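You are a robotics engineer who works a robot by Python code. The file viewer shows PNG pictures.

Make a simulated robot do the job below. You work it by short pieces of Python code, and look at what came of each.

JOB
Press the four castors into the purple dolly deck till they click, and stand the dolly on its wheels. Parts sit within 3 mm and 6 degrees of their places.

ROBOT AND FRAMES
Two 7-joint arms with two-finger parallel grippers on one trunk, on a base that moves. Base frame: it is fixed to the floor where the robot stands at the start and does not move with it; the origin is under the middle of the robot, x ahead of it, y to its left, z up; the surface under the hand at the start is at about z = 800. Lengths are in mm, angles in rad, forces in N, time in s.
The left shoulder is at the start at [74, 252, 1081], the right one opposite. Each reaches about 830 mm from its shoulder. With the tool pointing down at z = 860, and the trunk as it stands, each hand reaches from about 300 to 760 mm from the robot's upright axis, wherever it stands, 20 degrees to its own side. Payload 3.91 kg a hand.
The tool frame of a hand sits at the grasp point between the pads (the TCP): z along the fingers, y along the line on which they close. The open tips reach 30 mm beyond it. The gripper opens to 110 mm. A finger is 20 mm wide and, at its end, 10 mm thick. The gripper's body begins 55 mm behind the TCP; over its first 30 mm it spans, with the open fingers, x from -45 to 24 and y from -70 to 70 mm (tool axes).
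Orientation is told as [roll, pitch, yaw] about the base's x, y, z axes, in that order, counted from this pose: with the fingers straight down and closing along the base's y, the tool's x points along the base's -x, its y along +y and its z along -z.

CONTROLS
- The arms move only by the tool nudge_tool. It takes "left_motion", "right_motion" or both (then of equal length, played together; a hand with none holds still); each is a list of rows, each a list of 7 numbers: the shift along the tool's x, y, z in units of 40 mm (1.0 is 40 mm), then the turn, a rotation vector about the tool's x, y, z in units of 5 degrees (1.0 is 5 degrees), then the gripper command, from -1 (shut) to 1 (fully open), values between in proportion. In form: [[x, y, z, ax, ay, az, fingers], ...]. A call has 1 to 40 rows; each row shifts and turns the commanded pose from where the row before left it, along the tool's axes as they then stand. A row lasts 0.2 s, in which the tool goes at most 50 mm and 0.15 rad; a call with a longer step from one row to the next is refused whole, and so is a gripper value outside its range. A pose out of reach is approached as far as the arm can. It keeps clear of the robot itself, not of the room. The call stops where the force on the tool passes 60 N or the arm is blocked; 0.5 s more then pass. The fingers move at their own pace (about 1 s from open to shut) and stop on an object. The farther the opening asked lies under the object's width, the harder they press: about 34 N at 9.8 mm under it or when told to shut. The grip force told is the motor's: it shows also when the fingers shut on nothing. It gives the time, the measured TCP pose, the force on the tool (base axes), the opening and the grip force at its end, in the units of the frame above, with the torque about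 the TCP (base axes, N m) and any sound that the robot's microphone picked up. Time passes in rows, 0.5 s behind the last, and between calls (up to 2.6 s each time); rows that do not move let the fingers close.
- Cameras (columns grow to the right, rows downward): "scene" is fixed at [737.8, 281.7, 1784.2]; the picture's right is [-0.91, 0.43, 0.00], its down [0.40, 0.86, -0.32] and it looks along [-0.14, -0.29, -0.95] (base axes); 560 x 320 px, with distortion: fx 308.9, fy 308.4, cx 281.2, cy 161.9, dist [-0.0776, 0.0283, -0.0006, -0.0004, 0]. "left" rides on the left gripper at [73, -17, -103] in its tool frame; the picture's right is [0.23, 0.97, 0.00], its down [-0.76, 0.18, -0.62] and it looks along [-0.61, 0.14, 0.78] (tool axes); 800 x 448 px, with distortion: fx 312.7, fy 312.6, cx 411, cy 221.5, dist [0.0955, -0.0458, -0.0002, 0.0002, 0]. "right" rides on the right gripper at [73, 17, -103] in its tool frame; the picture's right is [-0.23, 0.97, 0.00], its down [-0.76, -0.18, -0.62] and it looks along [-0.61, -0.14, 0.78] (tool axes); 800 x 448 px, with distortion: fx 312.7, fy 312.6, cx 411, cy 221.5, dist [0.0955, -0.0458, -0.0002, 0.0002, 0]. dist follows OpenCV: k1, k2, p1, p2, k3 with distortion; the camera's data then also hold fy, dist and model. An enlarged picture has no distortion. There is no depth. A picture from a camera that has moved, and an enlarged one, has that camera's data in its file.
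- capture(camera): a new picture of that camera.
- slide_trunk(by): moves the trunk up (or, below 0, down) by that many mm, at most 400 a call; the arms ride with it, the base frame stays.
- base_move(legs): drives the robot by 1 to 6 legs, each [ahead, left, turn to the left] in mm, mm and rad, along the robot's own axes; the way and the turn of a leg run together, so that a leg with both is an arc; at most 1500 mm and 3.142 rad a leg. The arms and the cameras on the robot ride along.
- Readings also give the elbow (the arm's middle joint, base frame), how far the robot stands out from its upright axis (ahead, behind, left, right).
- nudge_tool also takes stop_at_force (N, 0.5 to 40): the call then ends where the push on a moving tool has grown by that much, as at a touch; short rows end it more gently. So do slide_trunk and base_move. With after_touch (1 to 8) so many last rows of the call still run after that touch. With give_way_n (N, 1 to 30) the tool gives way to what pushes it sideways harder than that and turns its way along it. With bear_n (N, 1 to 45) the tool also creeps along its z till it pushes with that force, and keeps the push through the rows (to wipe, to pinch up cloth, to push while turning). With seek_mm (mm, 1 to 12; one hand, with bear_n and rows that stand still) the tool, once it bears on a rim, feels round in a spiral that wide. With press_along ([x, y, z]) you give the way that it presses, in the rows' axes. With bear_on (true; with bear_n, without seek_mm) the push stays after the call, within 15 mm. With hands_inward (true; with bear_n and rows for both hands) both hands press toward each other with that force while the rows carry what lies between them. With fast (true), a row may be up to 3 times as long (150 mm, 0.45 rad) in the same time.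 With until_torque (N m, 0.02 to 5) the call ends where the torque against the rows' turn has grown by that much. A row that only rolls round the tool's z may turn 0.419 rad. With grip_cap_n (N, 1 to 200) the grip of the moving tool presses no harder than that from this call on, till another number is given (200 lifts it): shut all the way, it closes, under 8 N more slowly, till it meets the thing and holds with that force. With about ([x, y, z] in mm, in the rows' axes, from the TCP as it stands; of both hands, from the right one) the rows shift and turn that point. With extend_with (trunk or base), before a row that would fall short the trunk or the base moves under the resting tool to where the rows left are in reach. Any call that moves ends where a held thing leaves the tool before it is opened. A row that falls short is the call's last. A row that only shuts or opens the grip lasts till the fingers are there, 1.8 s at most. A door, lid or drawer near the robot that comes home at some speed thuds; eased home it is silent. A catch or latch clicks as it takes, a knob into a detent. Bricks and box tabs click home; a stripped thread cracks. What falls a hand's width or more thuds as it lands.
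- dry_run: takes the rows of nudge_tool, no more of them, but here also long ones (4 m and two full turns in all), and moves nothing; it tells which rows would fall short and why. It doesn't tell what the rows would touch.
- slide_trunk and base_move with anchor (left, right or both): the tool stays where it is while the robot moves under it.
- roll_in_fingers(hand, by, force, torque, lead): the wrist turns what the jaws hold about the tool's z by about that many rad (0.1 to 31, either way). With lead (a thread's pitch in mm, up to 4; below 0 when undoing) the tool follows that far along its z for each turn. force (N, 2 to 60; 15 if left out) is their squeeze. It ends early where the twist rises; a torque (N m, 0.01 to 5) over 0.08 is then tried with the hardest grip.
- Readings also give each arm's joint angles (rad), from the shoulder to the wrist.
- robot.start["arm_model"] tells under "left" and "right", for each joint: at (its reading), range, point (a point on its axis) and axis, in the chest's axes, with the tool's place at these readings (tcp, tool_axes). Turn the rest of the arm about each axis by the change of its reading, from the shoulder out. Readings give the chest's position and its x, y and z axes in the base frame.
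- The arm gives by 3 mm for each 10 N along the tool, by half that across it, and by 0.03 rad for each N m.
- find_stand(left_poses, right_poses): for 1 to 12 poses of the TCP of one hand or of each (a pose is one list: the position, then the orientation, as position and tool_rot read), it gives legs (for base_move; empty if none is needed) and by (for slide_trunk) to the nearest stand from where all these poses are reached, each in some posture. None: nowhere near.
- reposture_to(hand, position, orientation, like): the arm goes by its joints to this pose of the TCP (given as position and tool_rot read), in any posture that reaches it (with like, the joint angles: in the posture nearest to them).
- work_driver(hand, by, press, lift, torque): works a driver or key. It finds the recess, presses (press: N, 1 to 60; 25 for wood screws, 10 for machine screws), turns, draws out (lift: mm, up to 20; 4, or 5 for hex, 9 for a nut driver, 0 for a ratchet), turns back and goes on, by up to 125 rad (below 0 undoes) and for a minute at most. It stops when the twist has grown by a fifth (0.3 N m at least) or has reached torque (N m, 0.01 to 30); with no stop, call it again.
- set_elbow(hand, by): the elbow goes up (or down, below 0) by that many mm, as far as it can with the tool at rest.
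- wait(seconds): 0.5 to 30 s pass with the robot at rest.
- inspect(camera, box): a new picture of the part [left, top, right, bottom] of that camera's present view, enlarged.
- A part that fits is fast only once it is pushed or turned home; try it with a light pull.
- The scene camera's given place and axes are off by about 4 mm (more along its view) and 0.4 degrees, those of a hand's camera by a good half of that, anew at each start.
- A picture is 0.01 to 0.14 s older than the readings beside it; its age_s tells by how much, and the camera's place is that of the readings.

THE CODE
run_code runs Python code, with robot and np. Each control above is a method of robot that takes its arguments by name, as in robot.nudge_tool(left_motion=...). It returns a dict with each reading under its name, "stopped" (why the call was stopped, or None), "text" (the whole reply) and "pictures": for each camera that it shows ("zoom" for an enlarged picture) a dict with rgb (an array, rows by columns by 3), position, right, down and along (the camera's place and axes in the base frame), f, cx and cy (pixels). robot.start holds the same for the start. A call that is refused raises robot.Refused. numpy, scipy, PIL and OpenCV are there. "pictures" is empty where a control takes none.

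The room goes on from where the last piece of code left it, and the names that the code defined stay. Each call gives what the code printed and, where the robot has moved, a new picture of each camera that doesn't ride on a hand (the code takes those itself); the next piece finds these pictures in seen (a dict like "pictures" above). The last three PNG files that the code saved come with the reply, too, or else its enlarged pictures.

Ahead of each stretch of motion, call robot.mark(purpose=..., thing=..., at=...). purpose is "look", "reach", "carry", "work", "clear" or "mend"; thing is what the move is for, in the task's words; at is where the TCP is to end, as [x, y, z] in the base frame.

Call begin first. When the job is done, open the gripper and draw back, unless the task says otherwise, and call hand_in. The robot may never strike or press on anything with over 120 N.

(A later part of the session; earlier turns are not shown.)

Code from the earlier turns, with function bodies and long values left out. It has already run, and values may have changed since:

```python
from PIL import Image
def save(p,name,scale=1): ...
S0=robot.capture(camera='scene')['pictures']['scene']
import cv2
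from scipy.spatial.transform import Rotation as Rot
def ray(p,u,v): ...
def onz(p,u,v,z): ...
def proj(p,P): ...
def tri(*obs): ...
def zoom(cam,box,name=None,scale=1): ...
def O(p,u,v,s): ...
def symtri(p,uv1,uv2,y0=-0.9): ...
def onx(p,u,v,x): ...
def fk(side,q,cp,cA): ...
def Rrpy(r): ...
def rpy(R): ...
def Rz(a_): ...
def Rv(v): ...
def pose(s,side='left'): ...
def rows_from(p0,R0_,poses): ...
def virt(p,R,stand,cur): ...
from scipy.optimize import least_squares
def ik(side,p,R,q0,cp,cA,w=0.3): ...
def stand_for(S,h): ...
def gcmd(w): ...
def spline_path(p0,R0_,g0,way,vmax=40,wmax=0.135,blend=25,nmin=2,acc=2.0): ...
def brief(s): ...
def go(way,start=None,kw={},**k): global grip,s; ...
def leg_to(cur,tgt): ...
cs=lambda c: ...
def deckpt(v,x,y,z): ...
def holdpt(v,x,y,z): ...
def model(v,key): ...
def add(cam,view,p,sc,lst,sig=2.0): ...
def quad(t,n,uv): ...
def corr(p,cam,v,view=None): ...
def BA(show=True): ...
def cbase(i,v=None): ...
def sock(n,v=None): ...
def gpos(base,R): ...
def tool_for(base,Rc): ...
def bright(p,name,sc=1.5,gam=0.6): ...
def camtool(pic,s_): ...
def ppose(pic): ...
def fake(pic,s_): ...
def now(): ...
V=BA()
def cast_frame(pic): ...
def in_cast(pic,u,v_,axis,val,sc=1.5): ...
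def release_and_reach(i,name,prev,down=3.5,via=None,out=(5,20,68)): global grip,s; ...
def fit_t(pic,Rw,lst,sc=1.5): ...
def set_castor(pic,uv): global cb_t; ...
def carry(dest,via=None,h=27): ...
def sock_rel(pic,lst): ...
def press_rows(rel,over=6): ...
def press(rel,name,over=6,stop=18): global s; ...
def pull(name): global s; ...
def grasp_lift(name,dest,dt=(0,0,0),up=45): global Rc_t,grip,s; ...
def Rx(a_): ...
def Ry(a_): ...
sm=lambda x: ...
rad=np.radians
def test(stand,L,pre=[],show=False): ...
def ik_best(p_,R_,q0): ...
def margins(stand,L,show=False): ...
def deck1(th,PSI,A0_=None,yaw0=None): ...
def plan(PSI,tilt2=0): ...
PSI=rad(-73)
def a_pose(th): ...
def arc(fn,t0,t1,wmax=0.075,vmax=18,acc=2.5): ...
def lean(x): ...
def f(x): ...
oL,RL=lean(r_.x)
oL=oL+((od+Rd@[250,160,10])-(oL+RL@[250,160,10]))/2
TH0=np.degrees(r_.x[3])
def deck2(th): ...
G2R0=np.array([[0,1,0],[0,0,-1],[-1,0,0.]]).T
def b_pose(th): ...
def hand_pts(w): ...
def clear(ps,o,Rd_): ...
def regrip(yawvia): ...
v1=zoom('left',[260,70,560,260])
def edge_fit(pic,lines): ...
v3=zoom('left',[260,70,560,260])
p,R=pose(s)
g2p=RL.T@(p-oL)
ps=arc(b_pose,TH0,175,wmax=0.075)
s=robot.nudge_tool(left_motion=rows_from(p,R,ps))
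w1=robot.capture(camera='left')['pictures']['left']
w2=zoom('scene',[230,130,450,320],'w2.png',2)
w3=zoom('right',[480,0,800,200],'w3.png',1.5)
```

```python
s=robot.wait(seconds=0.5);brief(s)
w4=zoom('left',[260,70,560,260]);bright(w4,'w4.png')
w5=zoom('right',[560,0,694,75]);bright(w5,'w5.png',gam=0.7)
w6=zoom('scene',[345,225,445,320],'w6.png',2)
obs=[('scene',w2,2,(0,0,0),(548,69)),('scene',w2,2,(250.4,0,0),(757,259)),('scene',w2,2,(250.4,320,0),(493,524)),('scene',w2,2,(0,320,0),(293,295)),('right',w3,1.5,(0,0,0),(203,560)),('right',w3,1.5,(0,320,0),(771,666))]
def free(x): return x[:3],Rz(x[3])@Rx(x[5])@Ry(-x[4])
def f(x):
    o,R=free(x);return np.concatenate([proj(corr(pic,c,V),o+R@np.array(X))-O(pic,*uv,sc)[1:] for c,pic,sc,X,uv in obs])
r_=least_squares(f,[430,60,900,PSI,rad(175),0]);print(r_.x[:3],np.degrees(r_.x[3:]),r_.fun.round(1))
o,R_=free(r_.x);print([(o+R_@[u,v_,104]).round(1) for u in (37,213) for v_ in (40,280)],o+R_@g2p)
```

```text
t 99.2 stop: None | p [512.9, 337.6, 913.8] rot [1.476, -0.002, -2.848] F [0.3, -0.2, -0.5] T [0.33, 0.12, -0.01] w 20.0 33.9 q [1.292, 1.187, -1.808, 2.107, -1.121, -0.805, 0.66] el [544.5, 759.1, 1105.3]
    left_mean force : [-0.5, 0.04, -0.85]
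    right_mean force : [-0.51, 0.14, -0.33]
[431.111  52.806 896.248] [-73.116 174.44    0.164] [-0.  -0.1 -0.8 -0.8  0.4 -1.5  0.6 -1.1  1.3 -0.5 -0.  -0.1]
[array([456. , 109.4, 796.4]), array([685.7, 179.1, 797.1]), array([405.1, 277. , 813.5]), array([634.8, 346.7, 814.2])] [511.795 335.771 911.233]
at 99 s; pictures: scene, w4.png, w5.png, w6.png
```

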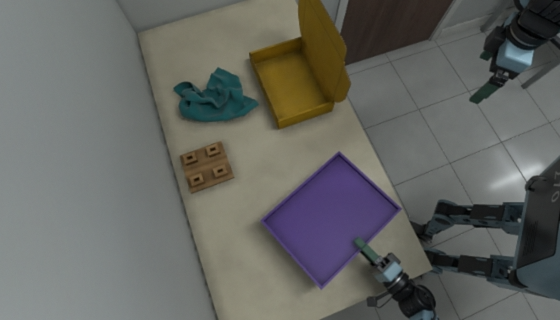

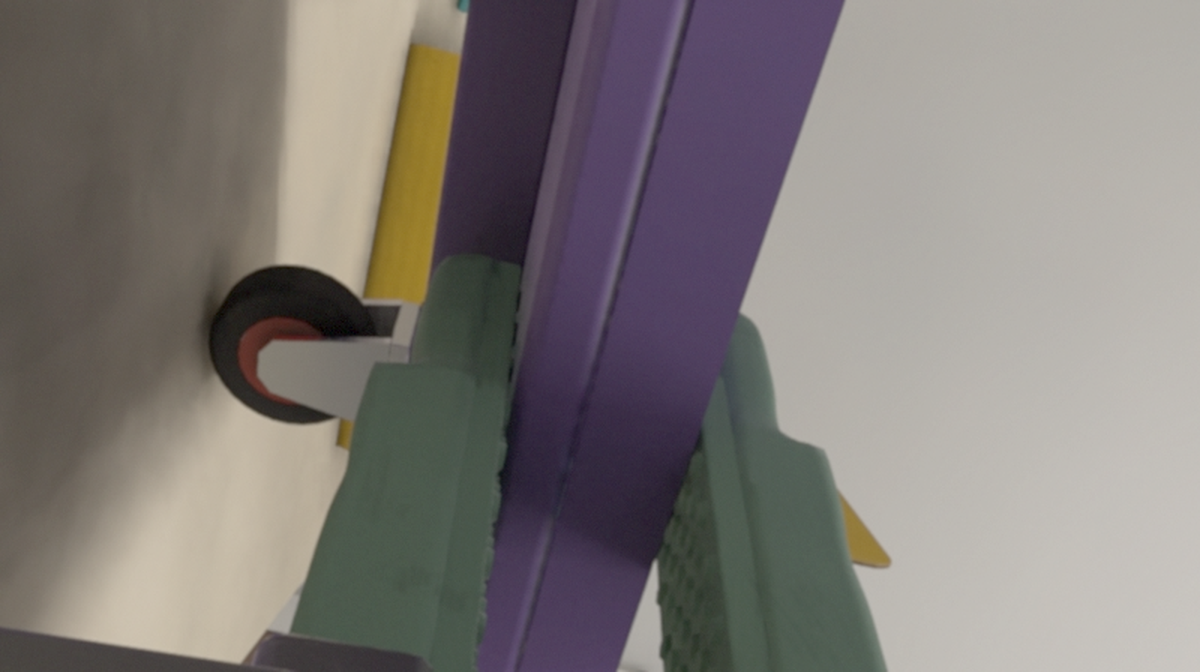

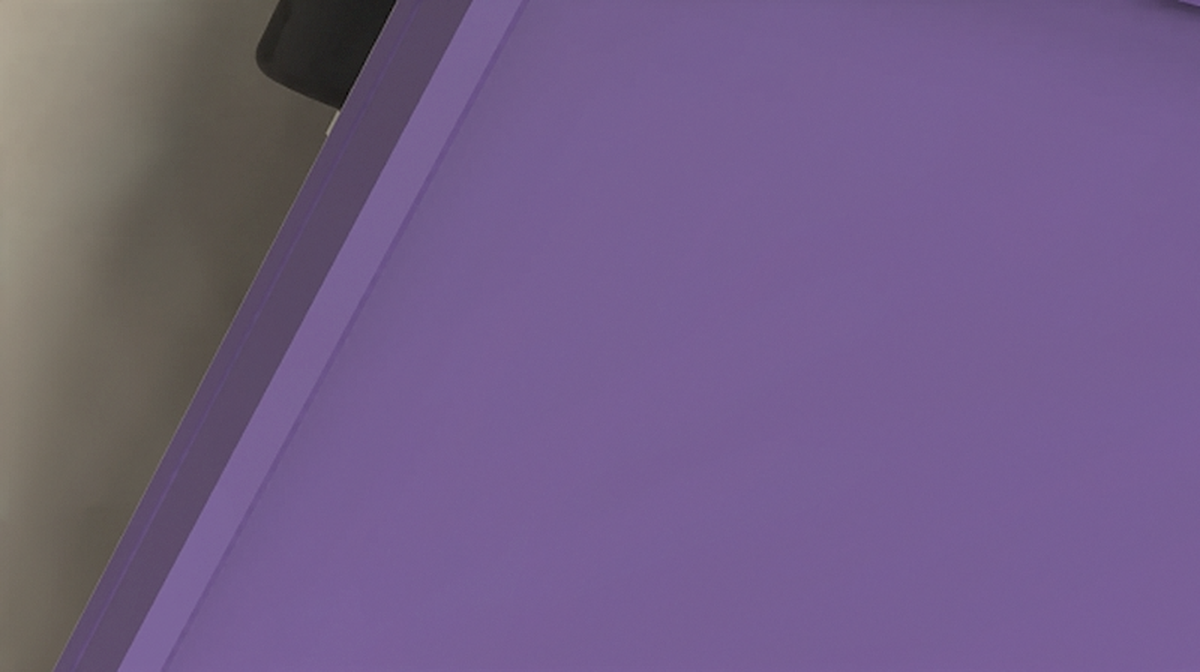

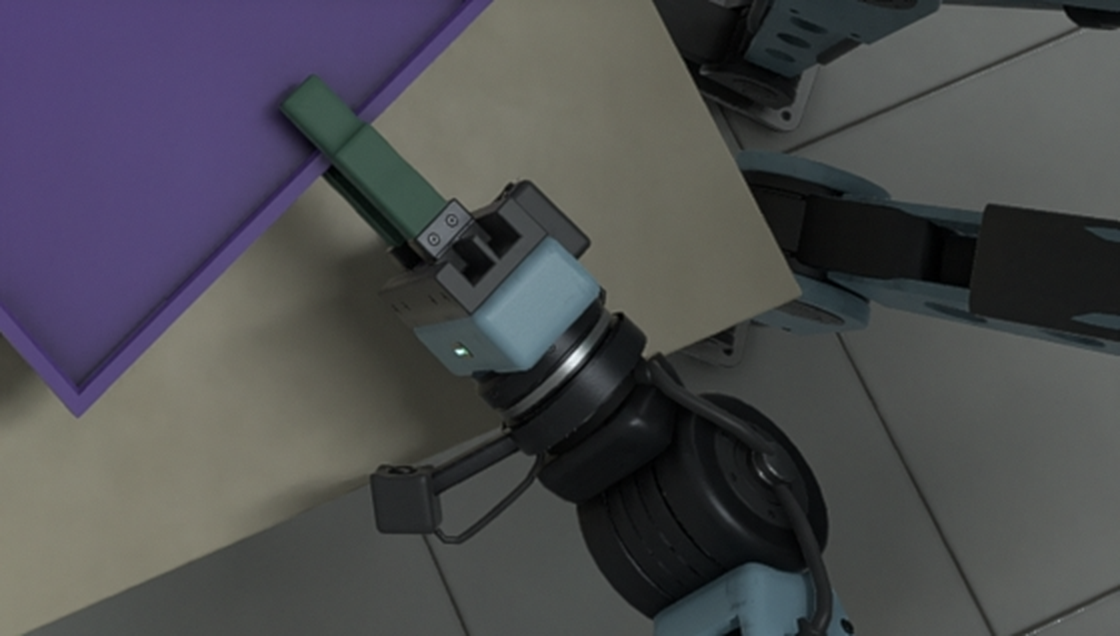

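```python
from PIL import ImageDraw
def overlay(pic,cam,o,R_,name,sc=1.5,gam=0.7):
    im=Image.fromarray((255*(np.asarray(pic['rgb'])/255.)**gam).astype(np.uint8));im=im.resize((int(im.width*sc),int(im.height*sc)),Image.LANCZOS);dr=ImageDraw.Draw(im);pc=corr(pic,cam,V)
    for u in (37,213):
        for v_ in (40,280):
            for du in (-7,7):
                for a_ in np.linspace(0,2*np.pi,40):
                    X=o+R_@[u+du,v_+25*np.cos(a_),79+25*np.sin(a_)]
                    if (X-pc['position'])@pc['along']<20: continue
                    x,y=(proj(pc,X)+0.5)*sc
                    dr.ellipse([x-1,y-1,x+1,y+1],fill=(255,255,0))
    im.save(name)
overlay(w3,'right',o,R_,'x1.png')
x2=zoom('left',[0,0,800,448]);overlay(x2,'left',o+[0,0,2.5],R_,'x2.png')
x3=zoom('scene',[225,170,319,290]);overlay(x3,'scene',o,R_,'x3.png',2)
print(s['text'])
```

```text
time_s: 99.2
left_position: [512.9, 337.6, 913.8]
left_tool_rot: [1.476, -0.002, -2.848]
left_ft_force: [0.3, -0.2, -0.5]
left_mean force: [-0.5, 0.04, -0.85]
left_torque: [0.33, 0.12, -0.01]
left_gripper_width: 20.0
left_gripper_force: 33.9
left_joint angles: [1.292, 1.187, -1.808, 2.107, -1.121, -0.805, 0.66]
left_elbow: [544.5, 759.1, 1105.3]
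right_position: [187.6, 121.5, 1261.5]
right_tool_rot: [-0.001, -0.001, -0.849]
right_ft_force: [-0.3, -0.2, -0.8]
right_mean force: [-0.51, 0.14, -0.33]
right_torque: [0.0, 0.02, 0.02]
right_gripper_width: 110.0
right_gripper_force: 0.0
right_joint angles: [2.257, 0.541, -1.222, 1.747, -1.154, 2.011, -1.789]
right_elbow: [-67.2, 15.1, 1311.0]
trunk travel left (down, up): [-456.0, 59.0]
robot x, y, heading: [24.4, 521.0, -0.854]
stands out: [495.0, 280.0, 621.0, 472.0]
chest position: [39.2, 501.8, 1205.8]
chest axes: [[0.6204, -0.7076, -0.3381], [0.7519, 0.6593, -0.0002], [0.223, -0.2541, 0.9411]]
at 99 s; pictures: x1.png, x2.png, x3.png
```

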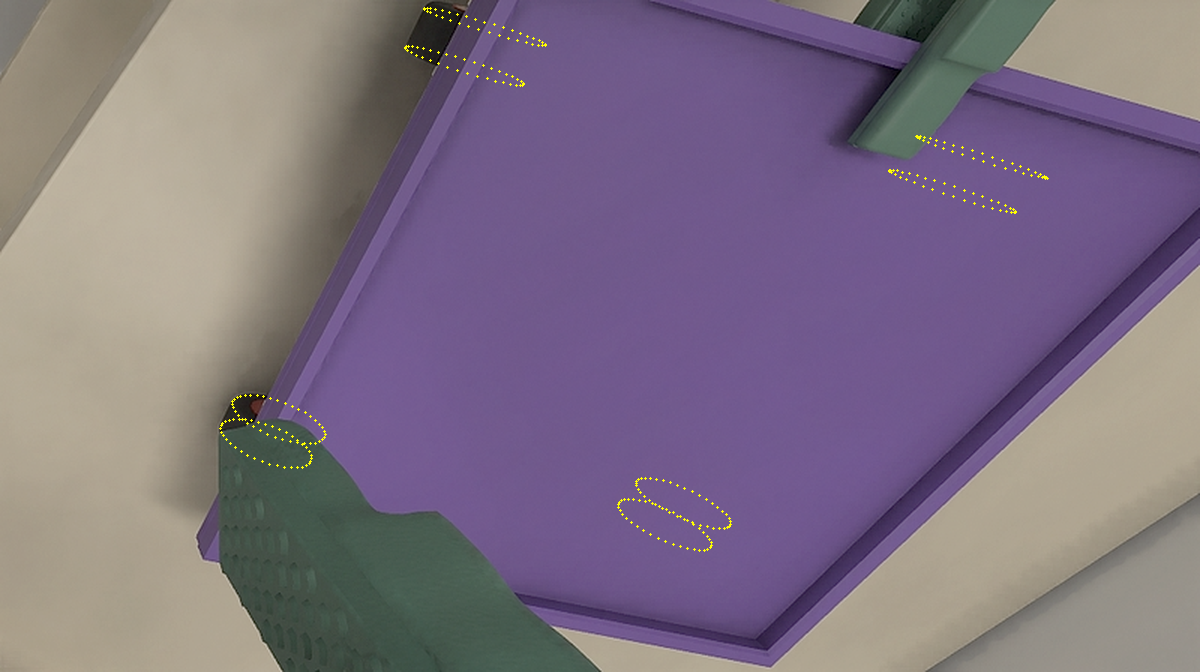

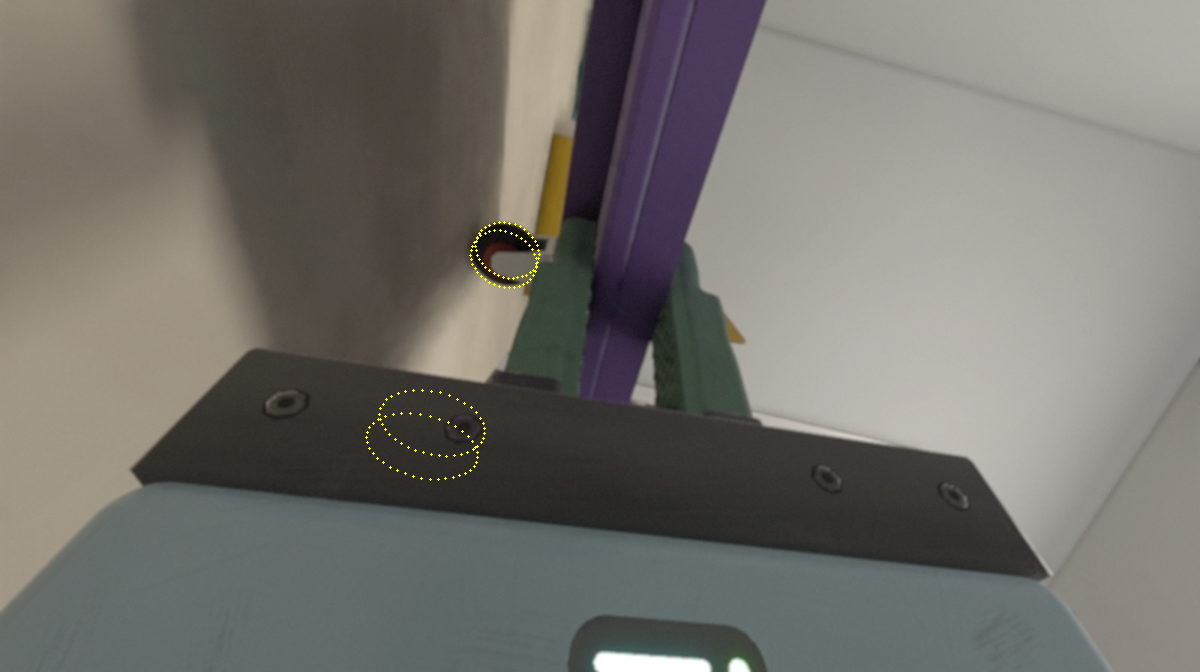

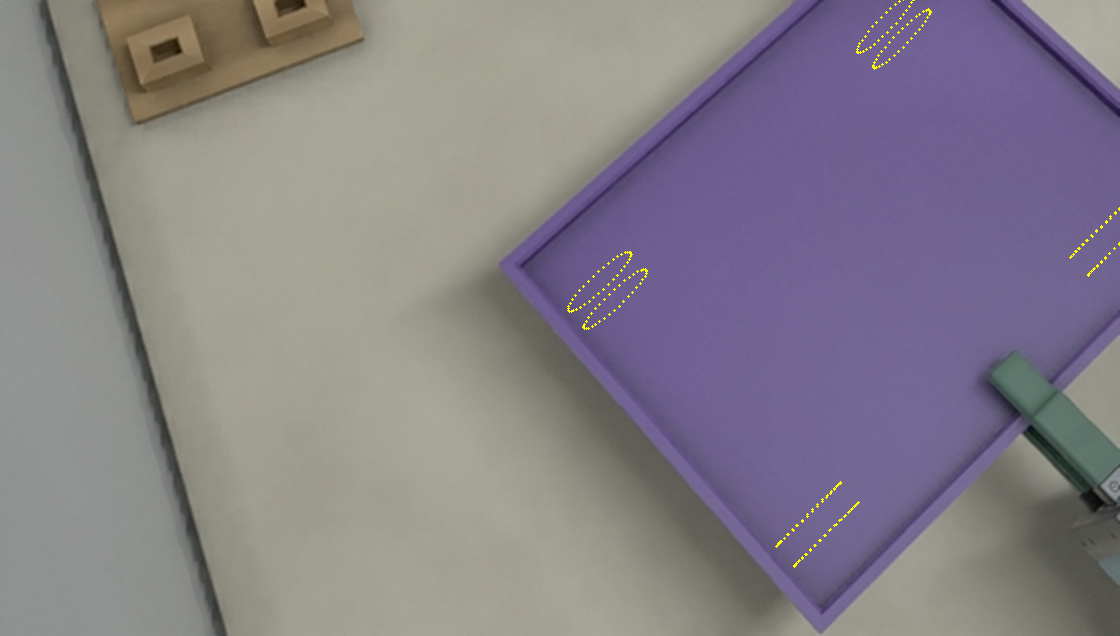

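```python
p5,R5,_=b_pose(175)
ps=[b_pose(t) for t in np.arange(175.75,180.3,0.75)]
ps+=[(ps[-1][0]+[0,0,-k],ps[-1][1],-1) for k in (1,2)]
s=robot.nudge_tool(left_motion=rows_from(p5,R5,ps),stop_at_force=6);brief(s);print(ps[-1][0],rpy(ps[-1][1]))
y1=zoom('left',[260,70,560,260]);bright(y1,'y1.png')
y2=zoom('right',[480,0,800,200],'y2.png',1.5)
```

```text
t 101.3 stop: None | p [510.8, 347.4, 893.9] rot [1.574, -0.001, -2.847] F [-0.4, 3.9, 0.3] T [0.35, 0.19, -0.04] w 19.9 33.9 q [1.203, 1.141, -1.815, 2.011, -1.333, -0.918, 0.806] el [536.4, 753.0, 1085.0]
    left joints allow a turn about the tool's z of : [3.84, -2.094]
[509.566 344.284 891.25 ] [ 1.577  0.001 -2.846]
at 101 s; pictures: scene, y1.png, y2.png
```

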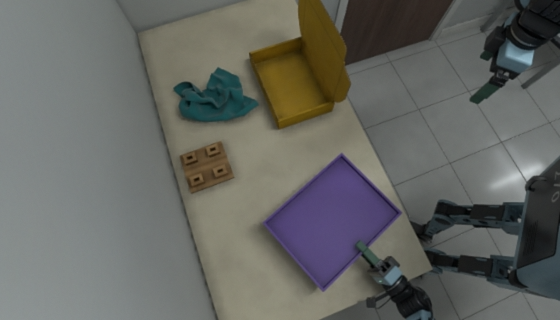

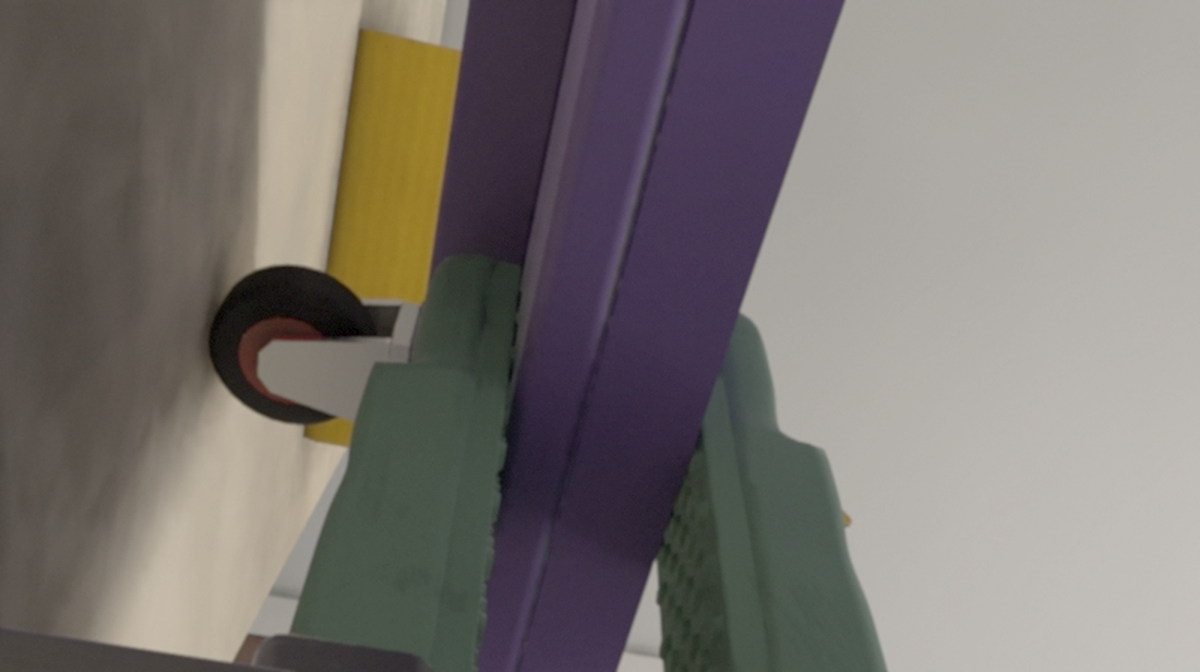

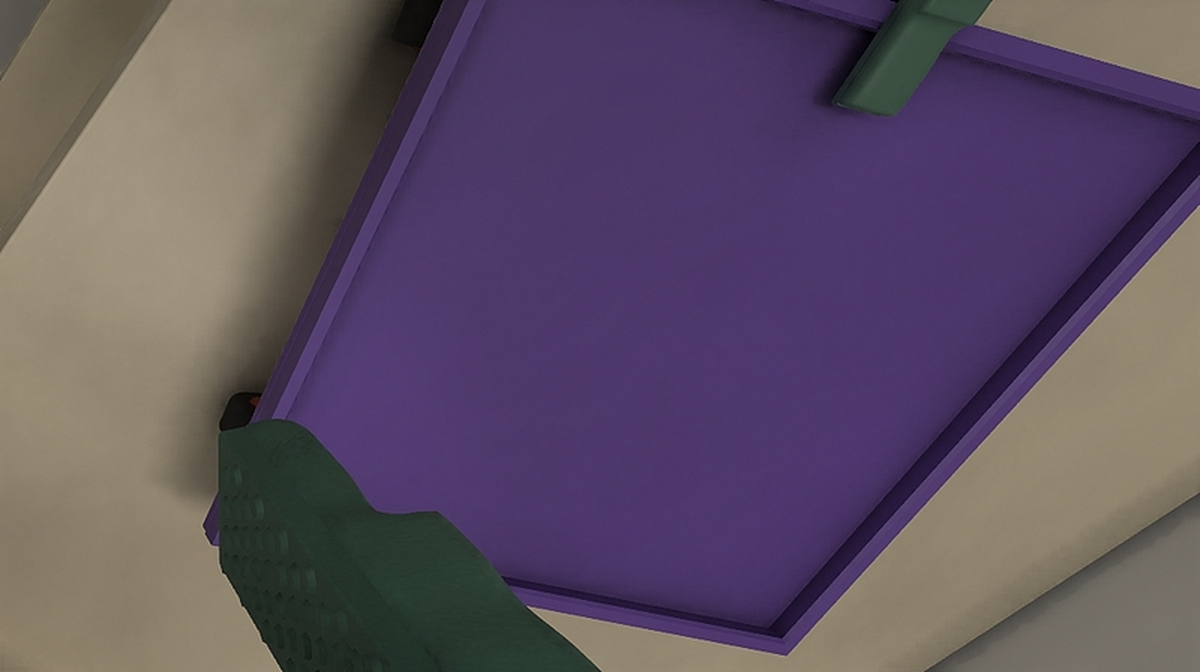

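```python
p,R=pose(s)
end=p-125*R[:,2]+[0,0,35]
robot.mark(purpose='clear',thing='dolly',at=end.tolist())
s=robot.nudge_tool(left_motion=[[0,0,-1/40,0,0,0,gcmd(28)],[0,0,0,0,0,0,gcmd(52)]]);grip=gcmd(52);brief(s)
y3=zoom('left',[260,70,560,260]);bright(y3,'y3.png')
assert np.linalg.norm(s['left_ft_force'])<2.5
p,R=pose(s)
way=[(p-60*R[:,2],R,grip),(end,R@Rx(0.0),1.0)]
print(robot.dry_run(left_motion=rows_from(p,R,way))['text'])
go(way,vmax=28,blend=15)
y4=robot.capture(camera='left')['pictures']['left'];bright(y4,'y4.png',gam=0.7)
y5=zoom('scene',[150,0,450,320],'y5.png',2)
```

```text
t 102.7 stop: None | p [509.5, 346.1, 893.2] rot [1.582, 0.007, -2.849] F [-0.2, -0.6, -0.3] T [0.02, 0.02, -0.01] w 51.8 0.2 q [1.201, 1.136, -1.813, 2.007, -1.34, -0.923, 0.805] el [539.1, 754.5, 1082.5]
    left joints allow a turn about the tool's z of : [3.84, -2.094]
every row is in reach
7 rows
t 104.5 stop: None | p [474.6, 466.4, 926.9] rot [1.58, 0.0, -2.845] F [-0.6, 0.3, 0.3] T [-0.01, -0.01, 0.04] w 110.0 0.1 q [1.054, 1.471, -1.874, 2.274, -1.587, -1.019, 0.873] el [509.6, 844.5, 1146.4]
    left joints allow a turn about the tool's z of : [3.84, -2.094]
at 104 s; pictures: scene, y3.png, y4.png, y5.png
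```

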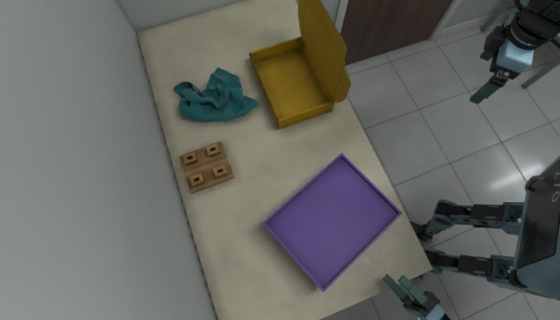

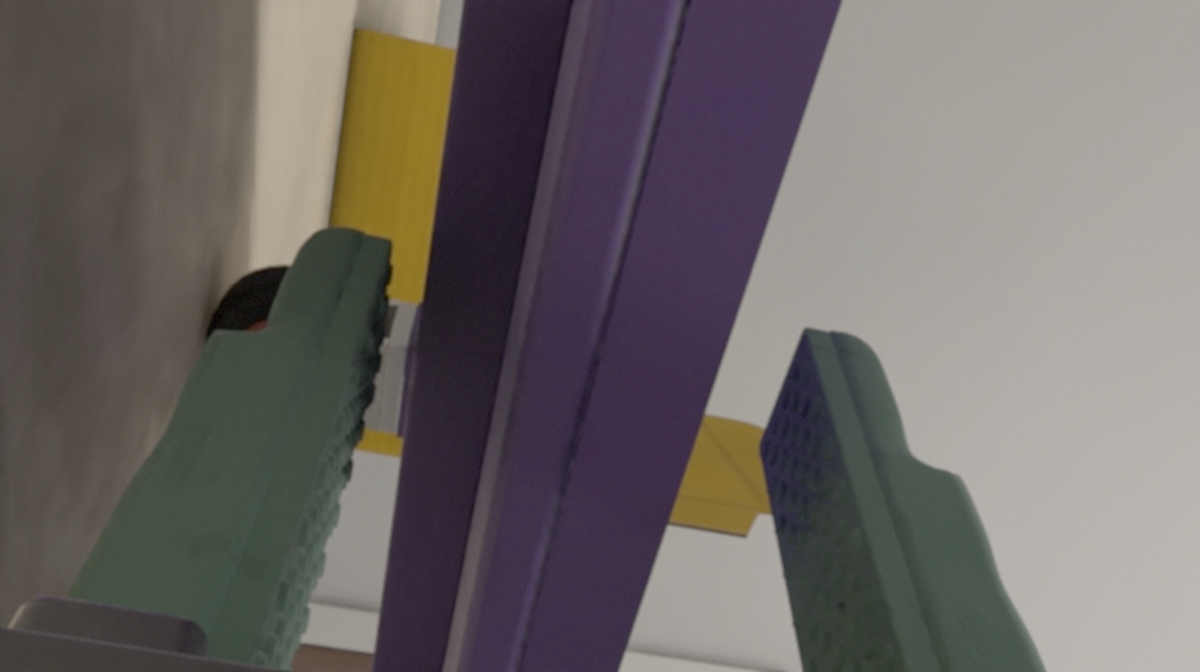

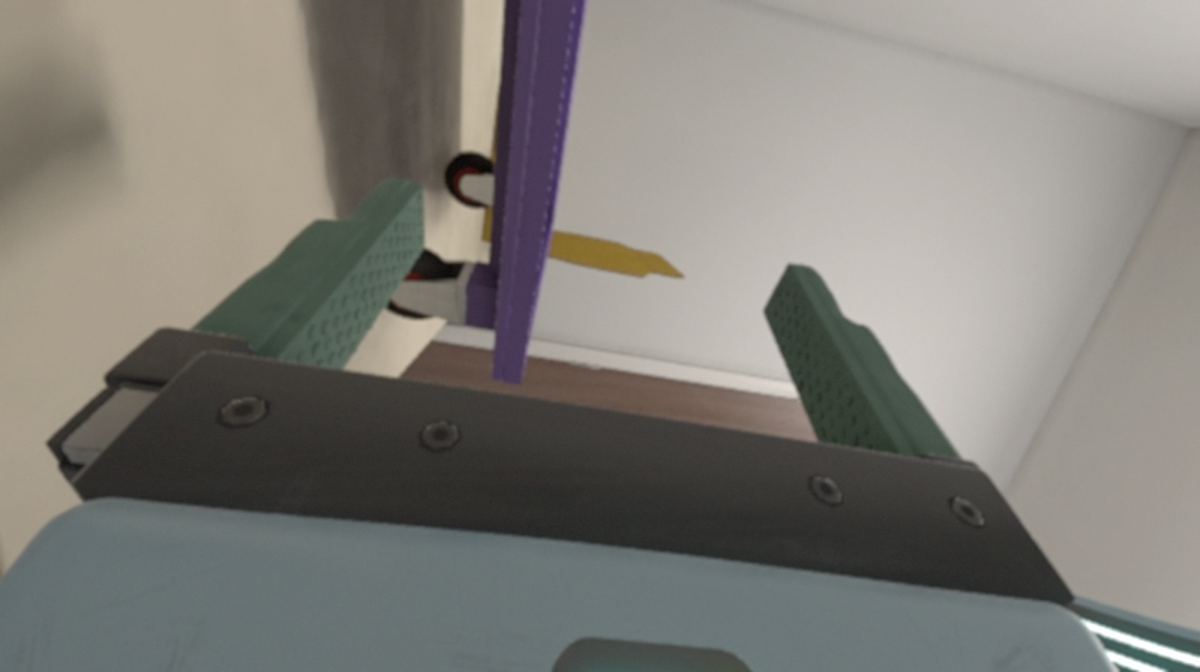

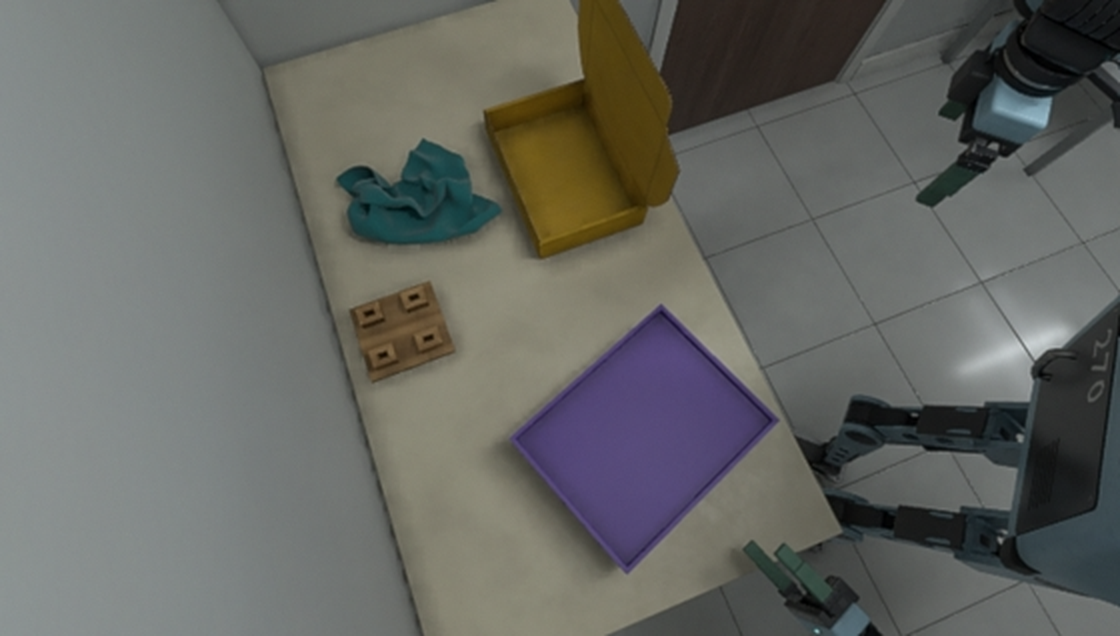

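```python
z1_=zoom('scene',[230,130,450,320],'z1_.png',2)
z2_=zoom('right',[480,0,800,200],'z2_.png',1.5)
print('change in right view',np.abs(cv2.GaussianBlur(z2_['rgb'].astype(float),(5,5),0)[150:]-cv2.GaussianBlur(y2['rgb'].astype(float),(5,5),0)[150:]).mean())
S9=robot.capture(camera='scene')['pictures']['scene']
for n,(x0,y0,x1,y1_) in dict(cloth=(168,62,258,126),box=(246,48,318,130),holder=(176,138,238,196)).items():
    g0=cv2.cvtColor(S0['rgb'][y0:y1_,x0:x1].astype(np.uint8),cv2.COLOR_RGB2GRAY).astype(np.float32);g1=cv2.cvtColor(S9['rgb'][y0:y1_,x0:x1].astype(np.uint8),cv2.COLOR_RGB2GRAY).astype(np.float32)
    print(n,cv2.phaseCorrelate(g0,g1))
z3_=zoom('left',[230,90,400,260]);bright(z3_,'z3_.png')
```

```text
change in right view 4.266953376240911
cloth ((0.01769736538684441, 0.016553403891816032), 0.9468417518668705)
box ((-0.005352210976688809, 0.01755706680518898), 0.8640741259963424)
holder ((-0.5917255818745559, -0.03716288428421066), 0.2941427861650785)
at 104 s; pictures: z1_.png, z2_.png, z3_.png
```

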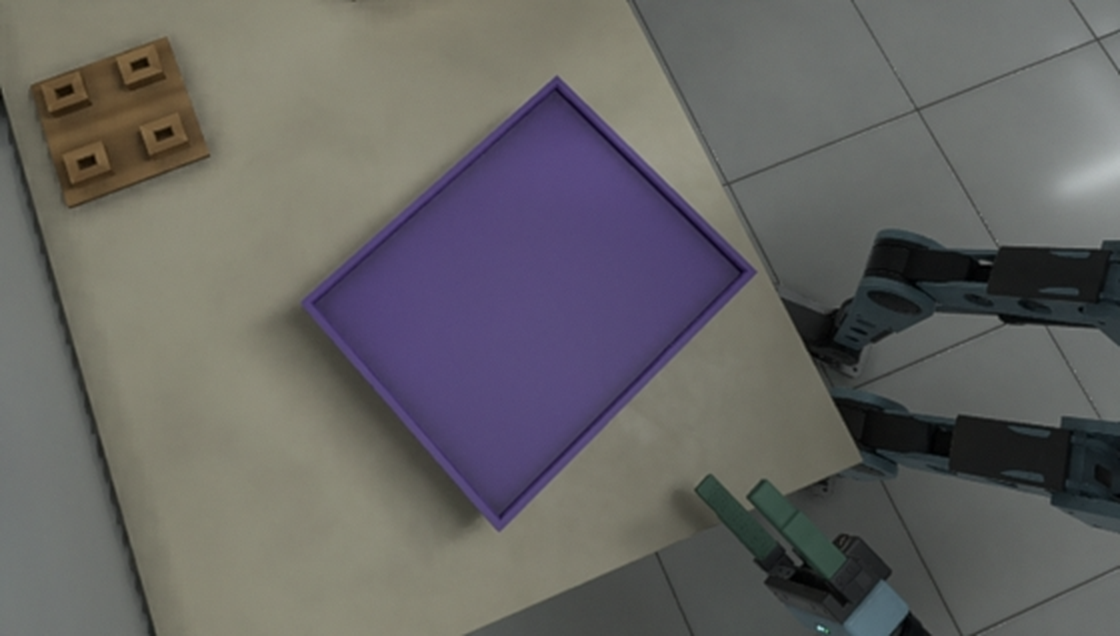

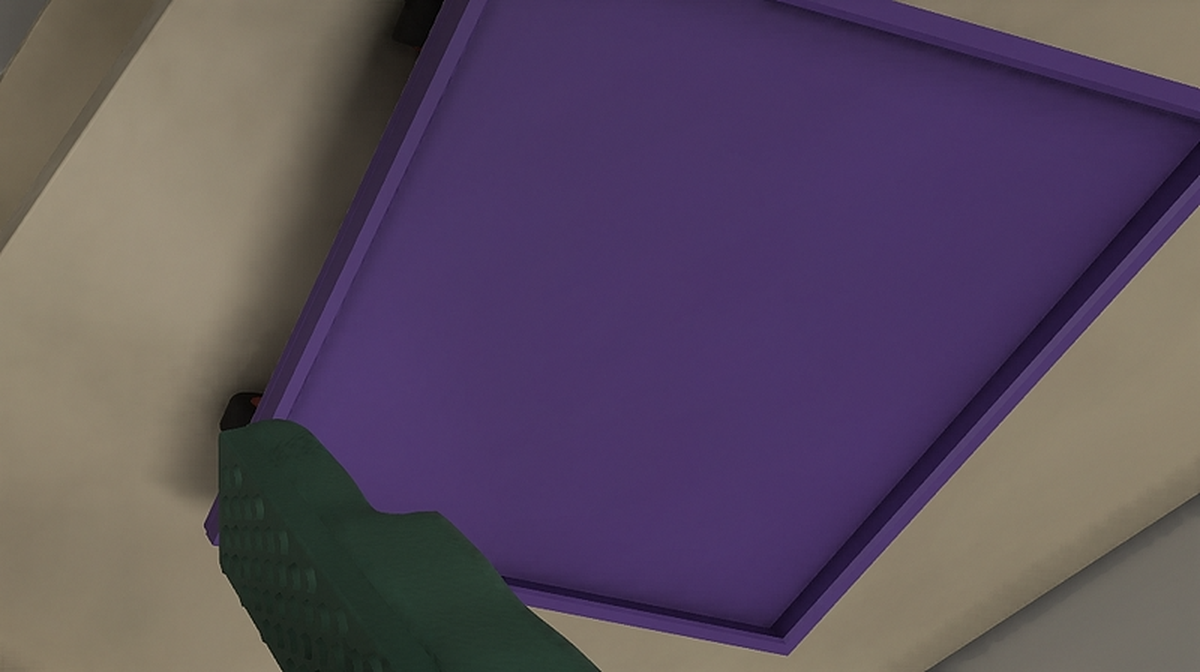

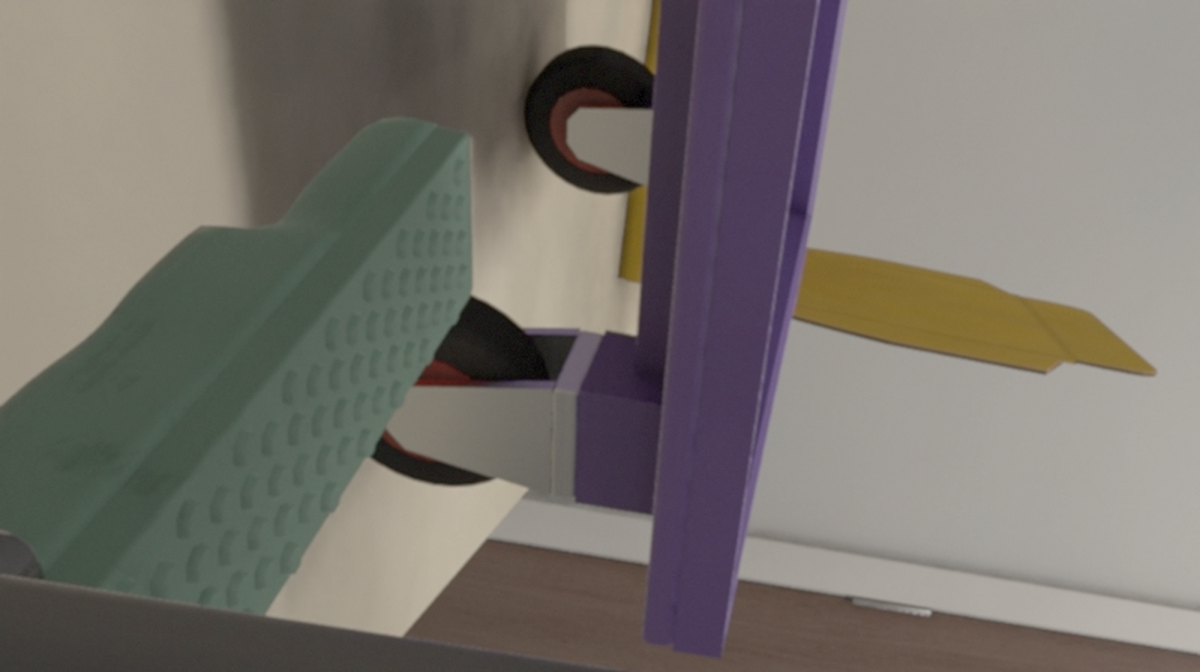

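```python
obs=[('scene',z1_,2,(0,0,0),(557,75)),('scene',z1_,2,(250.4,0,0),(757,271)),('scene',z1_,2,(250.4,320,0),(499,532)),('scene',z1_,2,(0,320,0),(302,301)),('right',z2_,1.5,(0,0,0),(213,545)),('right',z2_,1.5,(0,320,0),(788,655)),('left',z3_,1.5,(250.4,0,0),(722,657))]
r_=least_squares(f,[430,60,900,PSI,rad(180),0]);print(r_.x[:3],np.degrees(r_.x[3:]),r_.fun.round(1))
o,R_=free(r_.x);print([(o+R_@[u,v_,104]).round(1) for u in (37,213) for v_ in (40,280)])
```

```text
[430.194  62.578 898.026] [-73.026 179.117   0.432] [-1.5  0.7 -0.7  0.2  0.2 -0.  -1.2  0.7  0.3  0.3 -0.5  0.7 -0.1  1. ]
[array([457.9, 111.4, 794.9]), array([687.5, 181.5, 796.7]), array([406.5, 279.7, 797.6]), array([636.1, 349.8, 799.4])]
at 104 s; pictures: none, as the robot has not moved
```

Request:
hand_in()

```text
Handed in.
```

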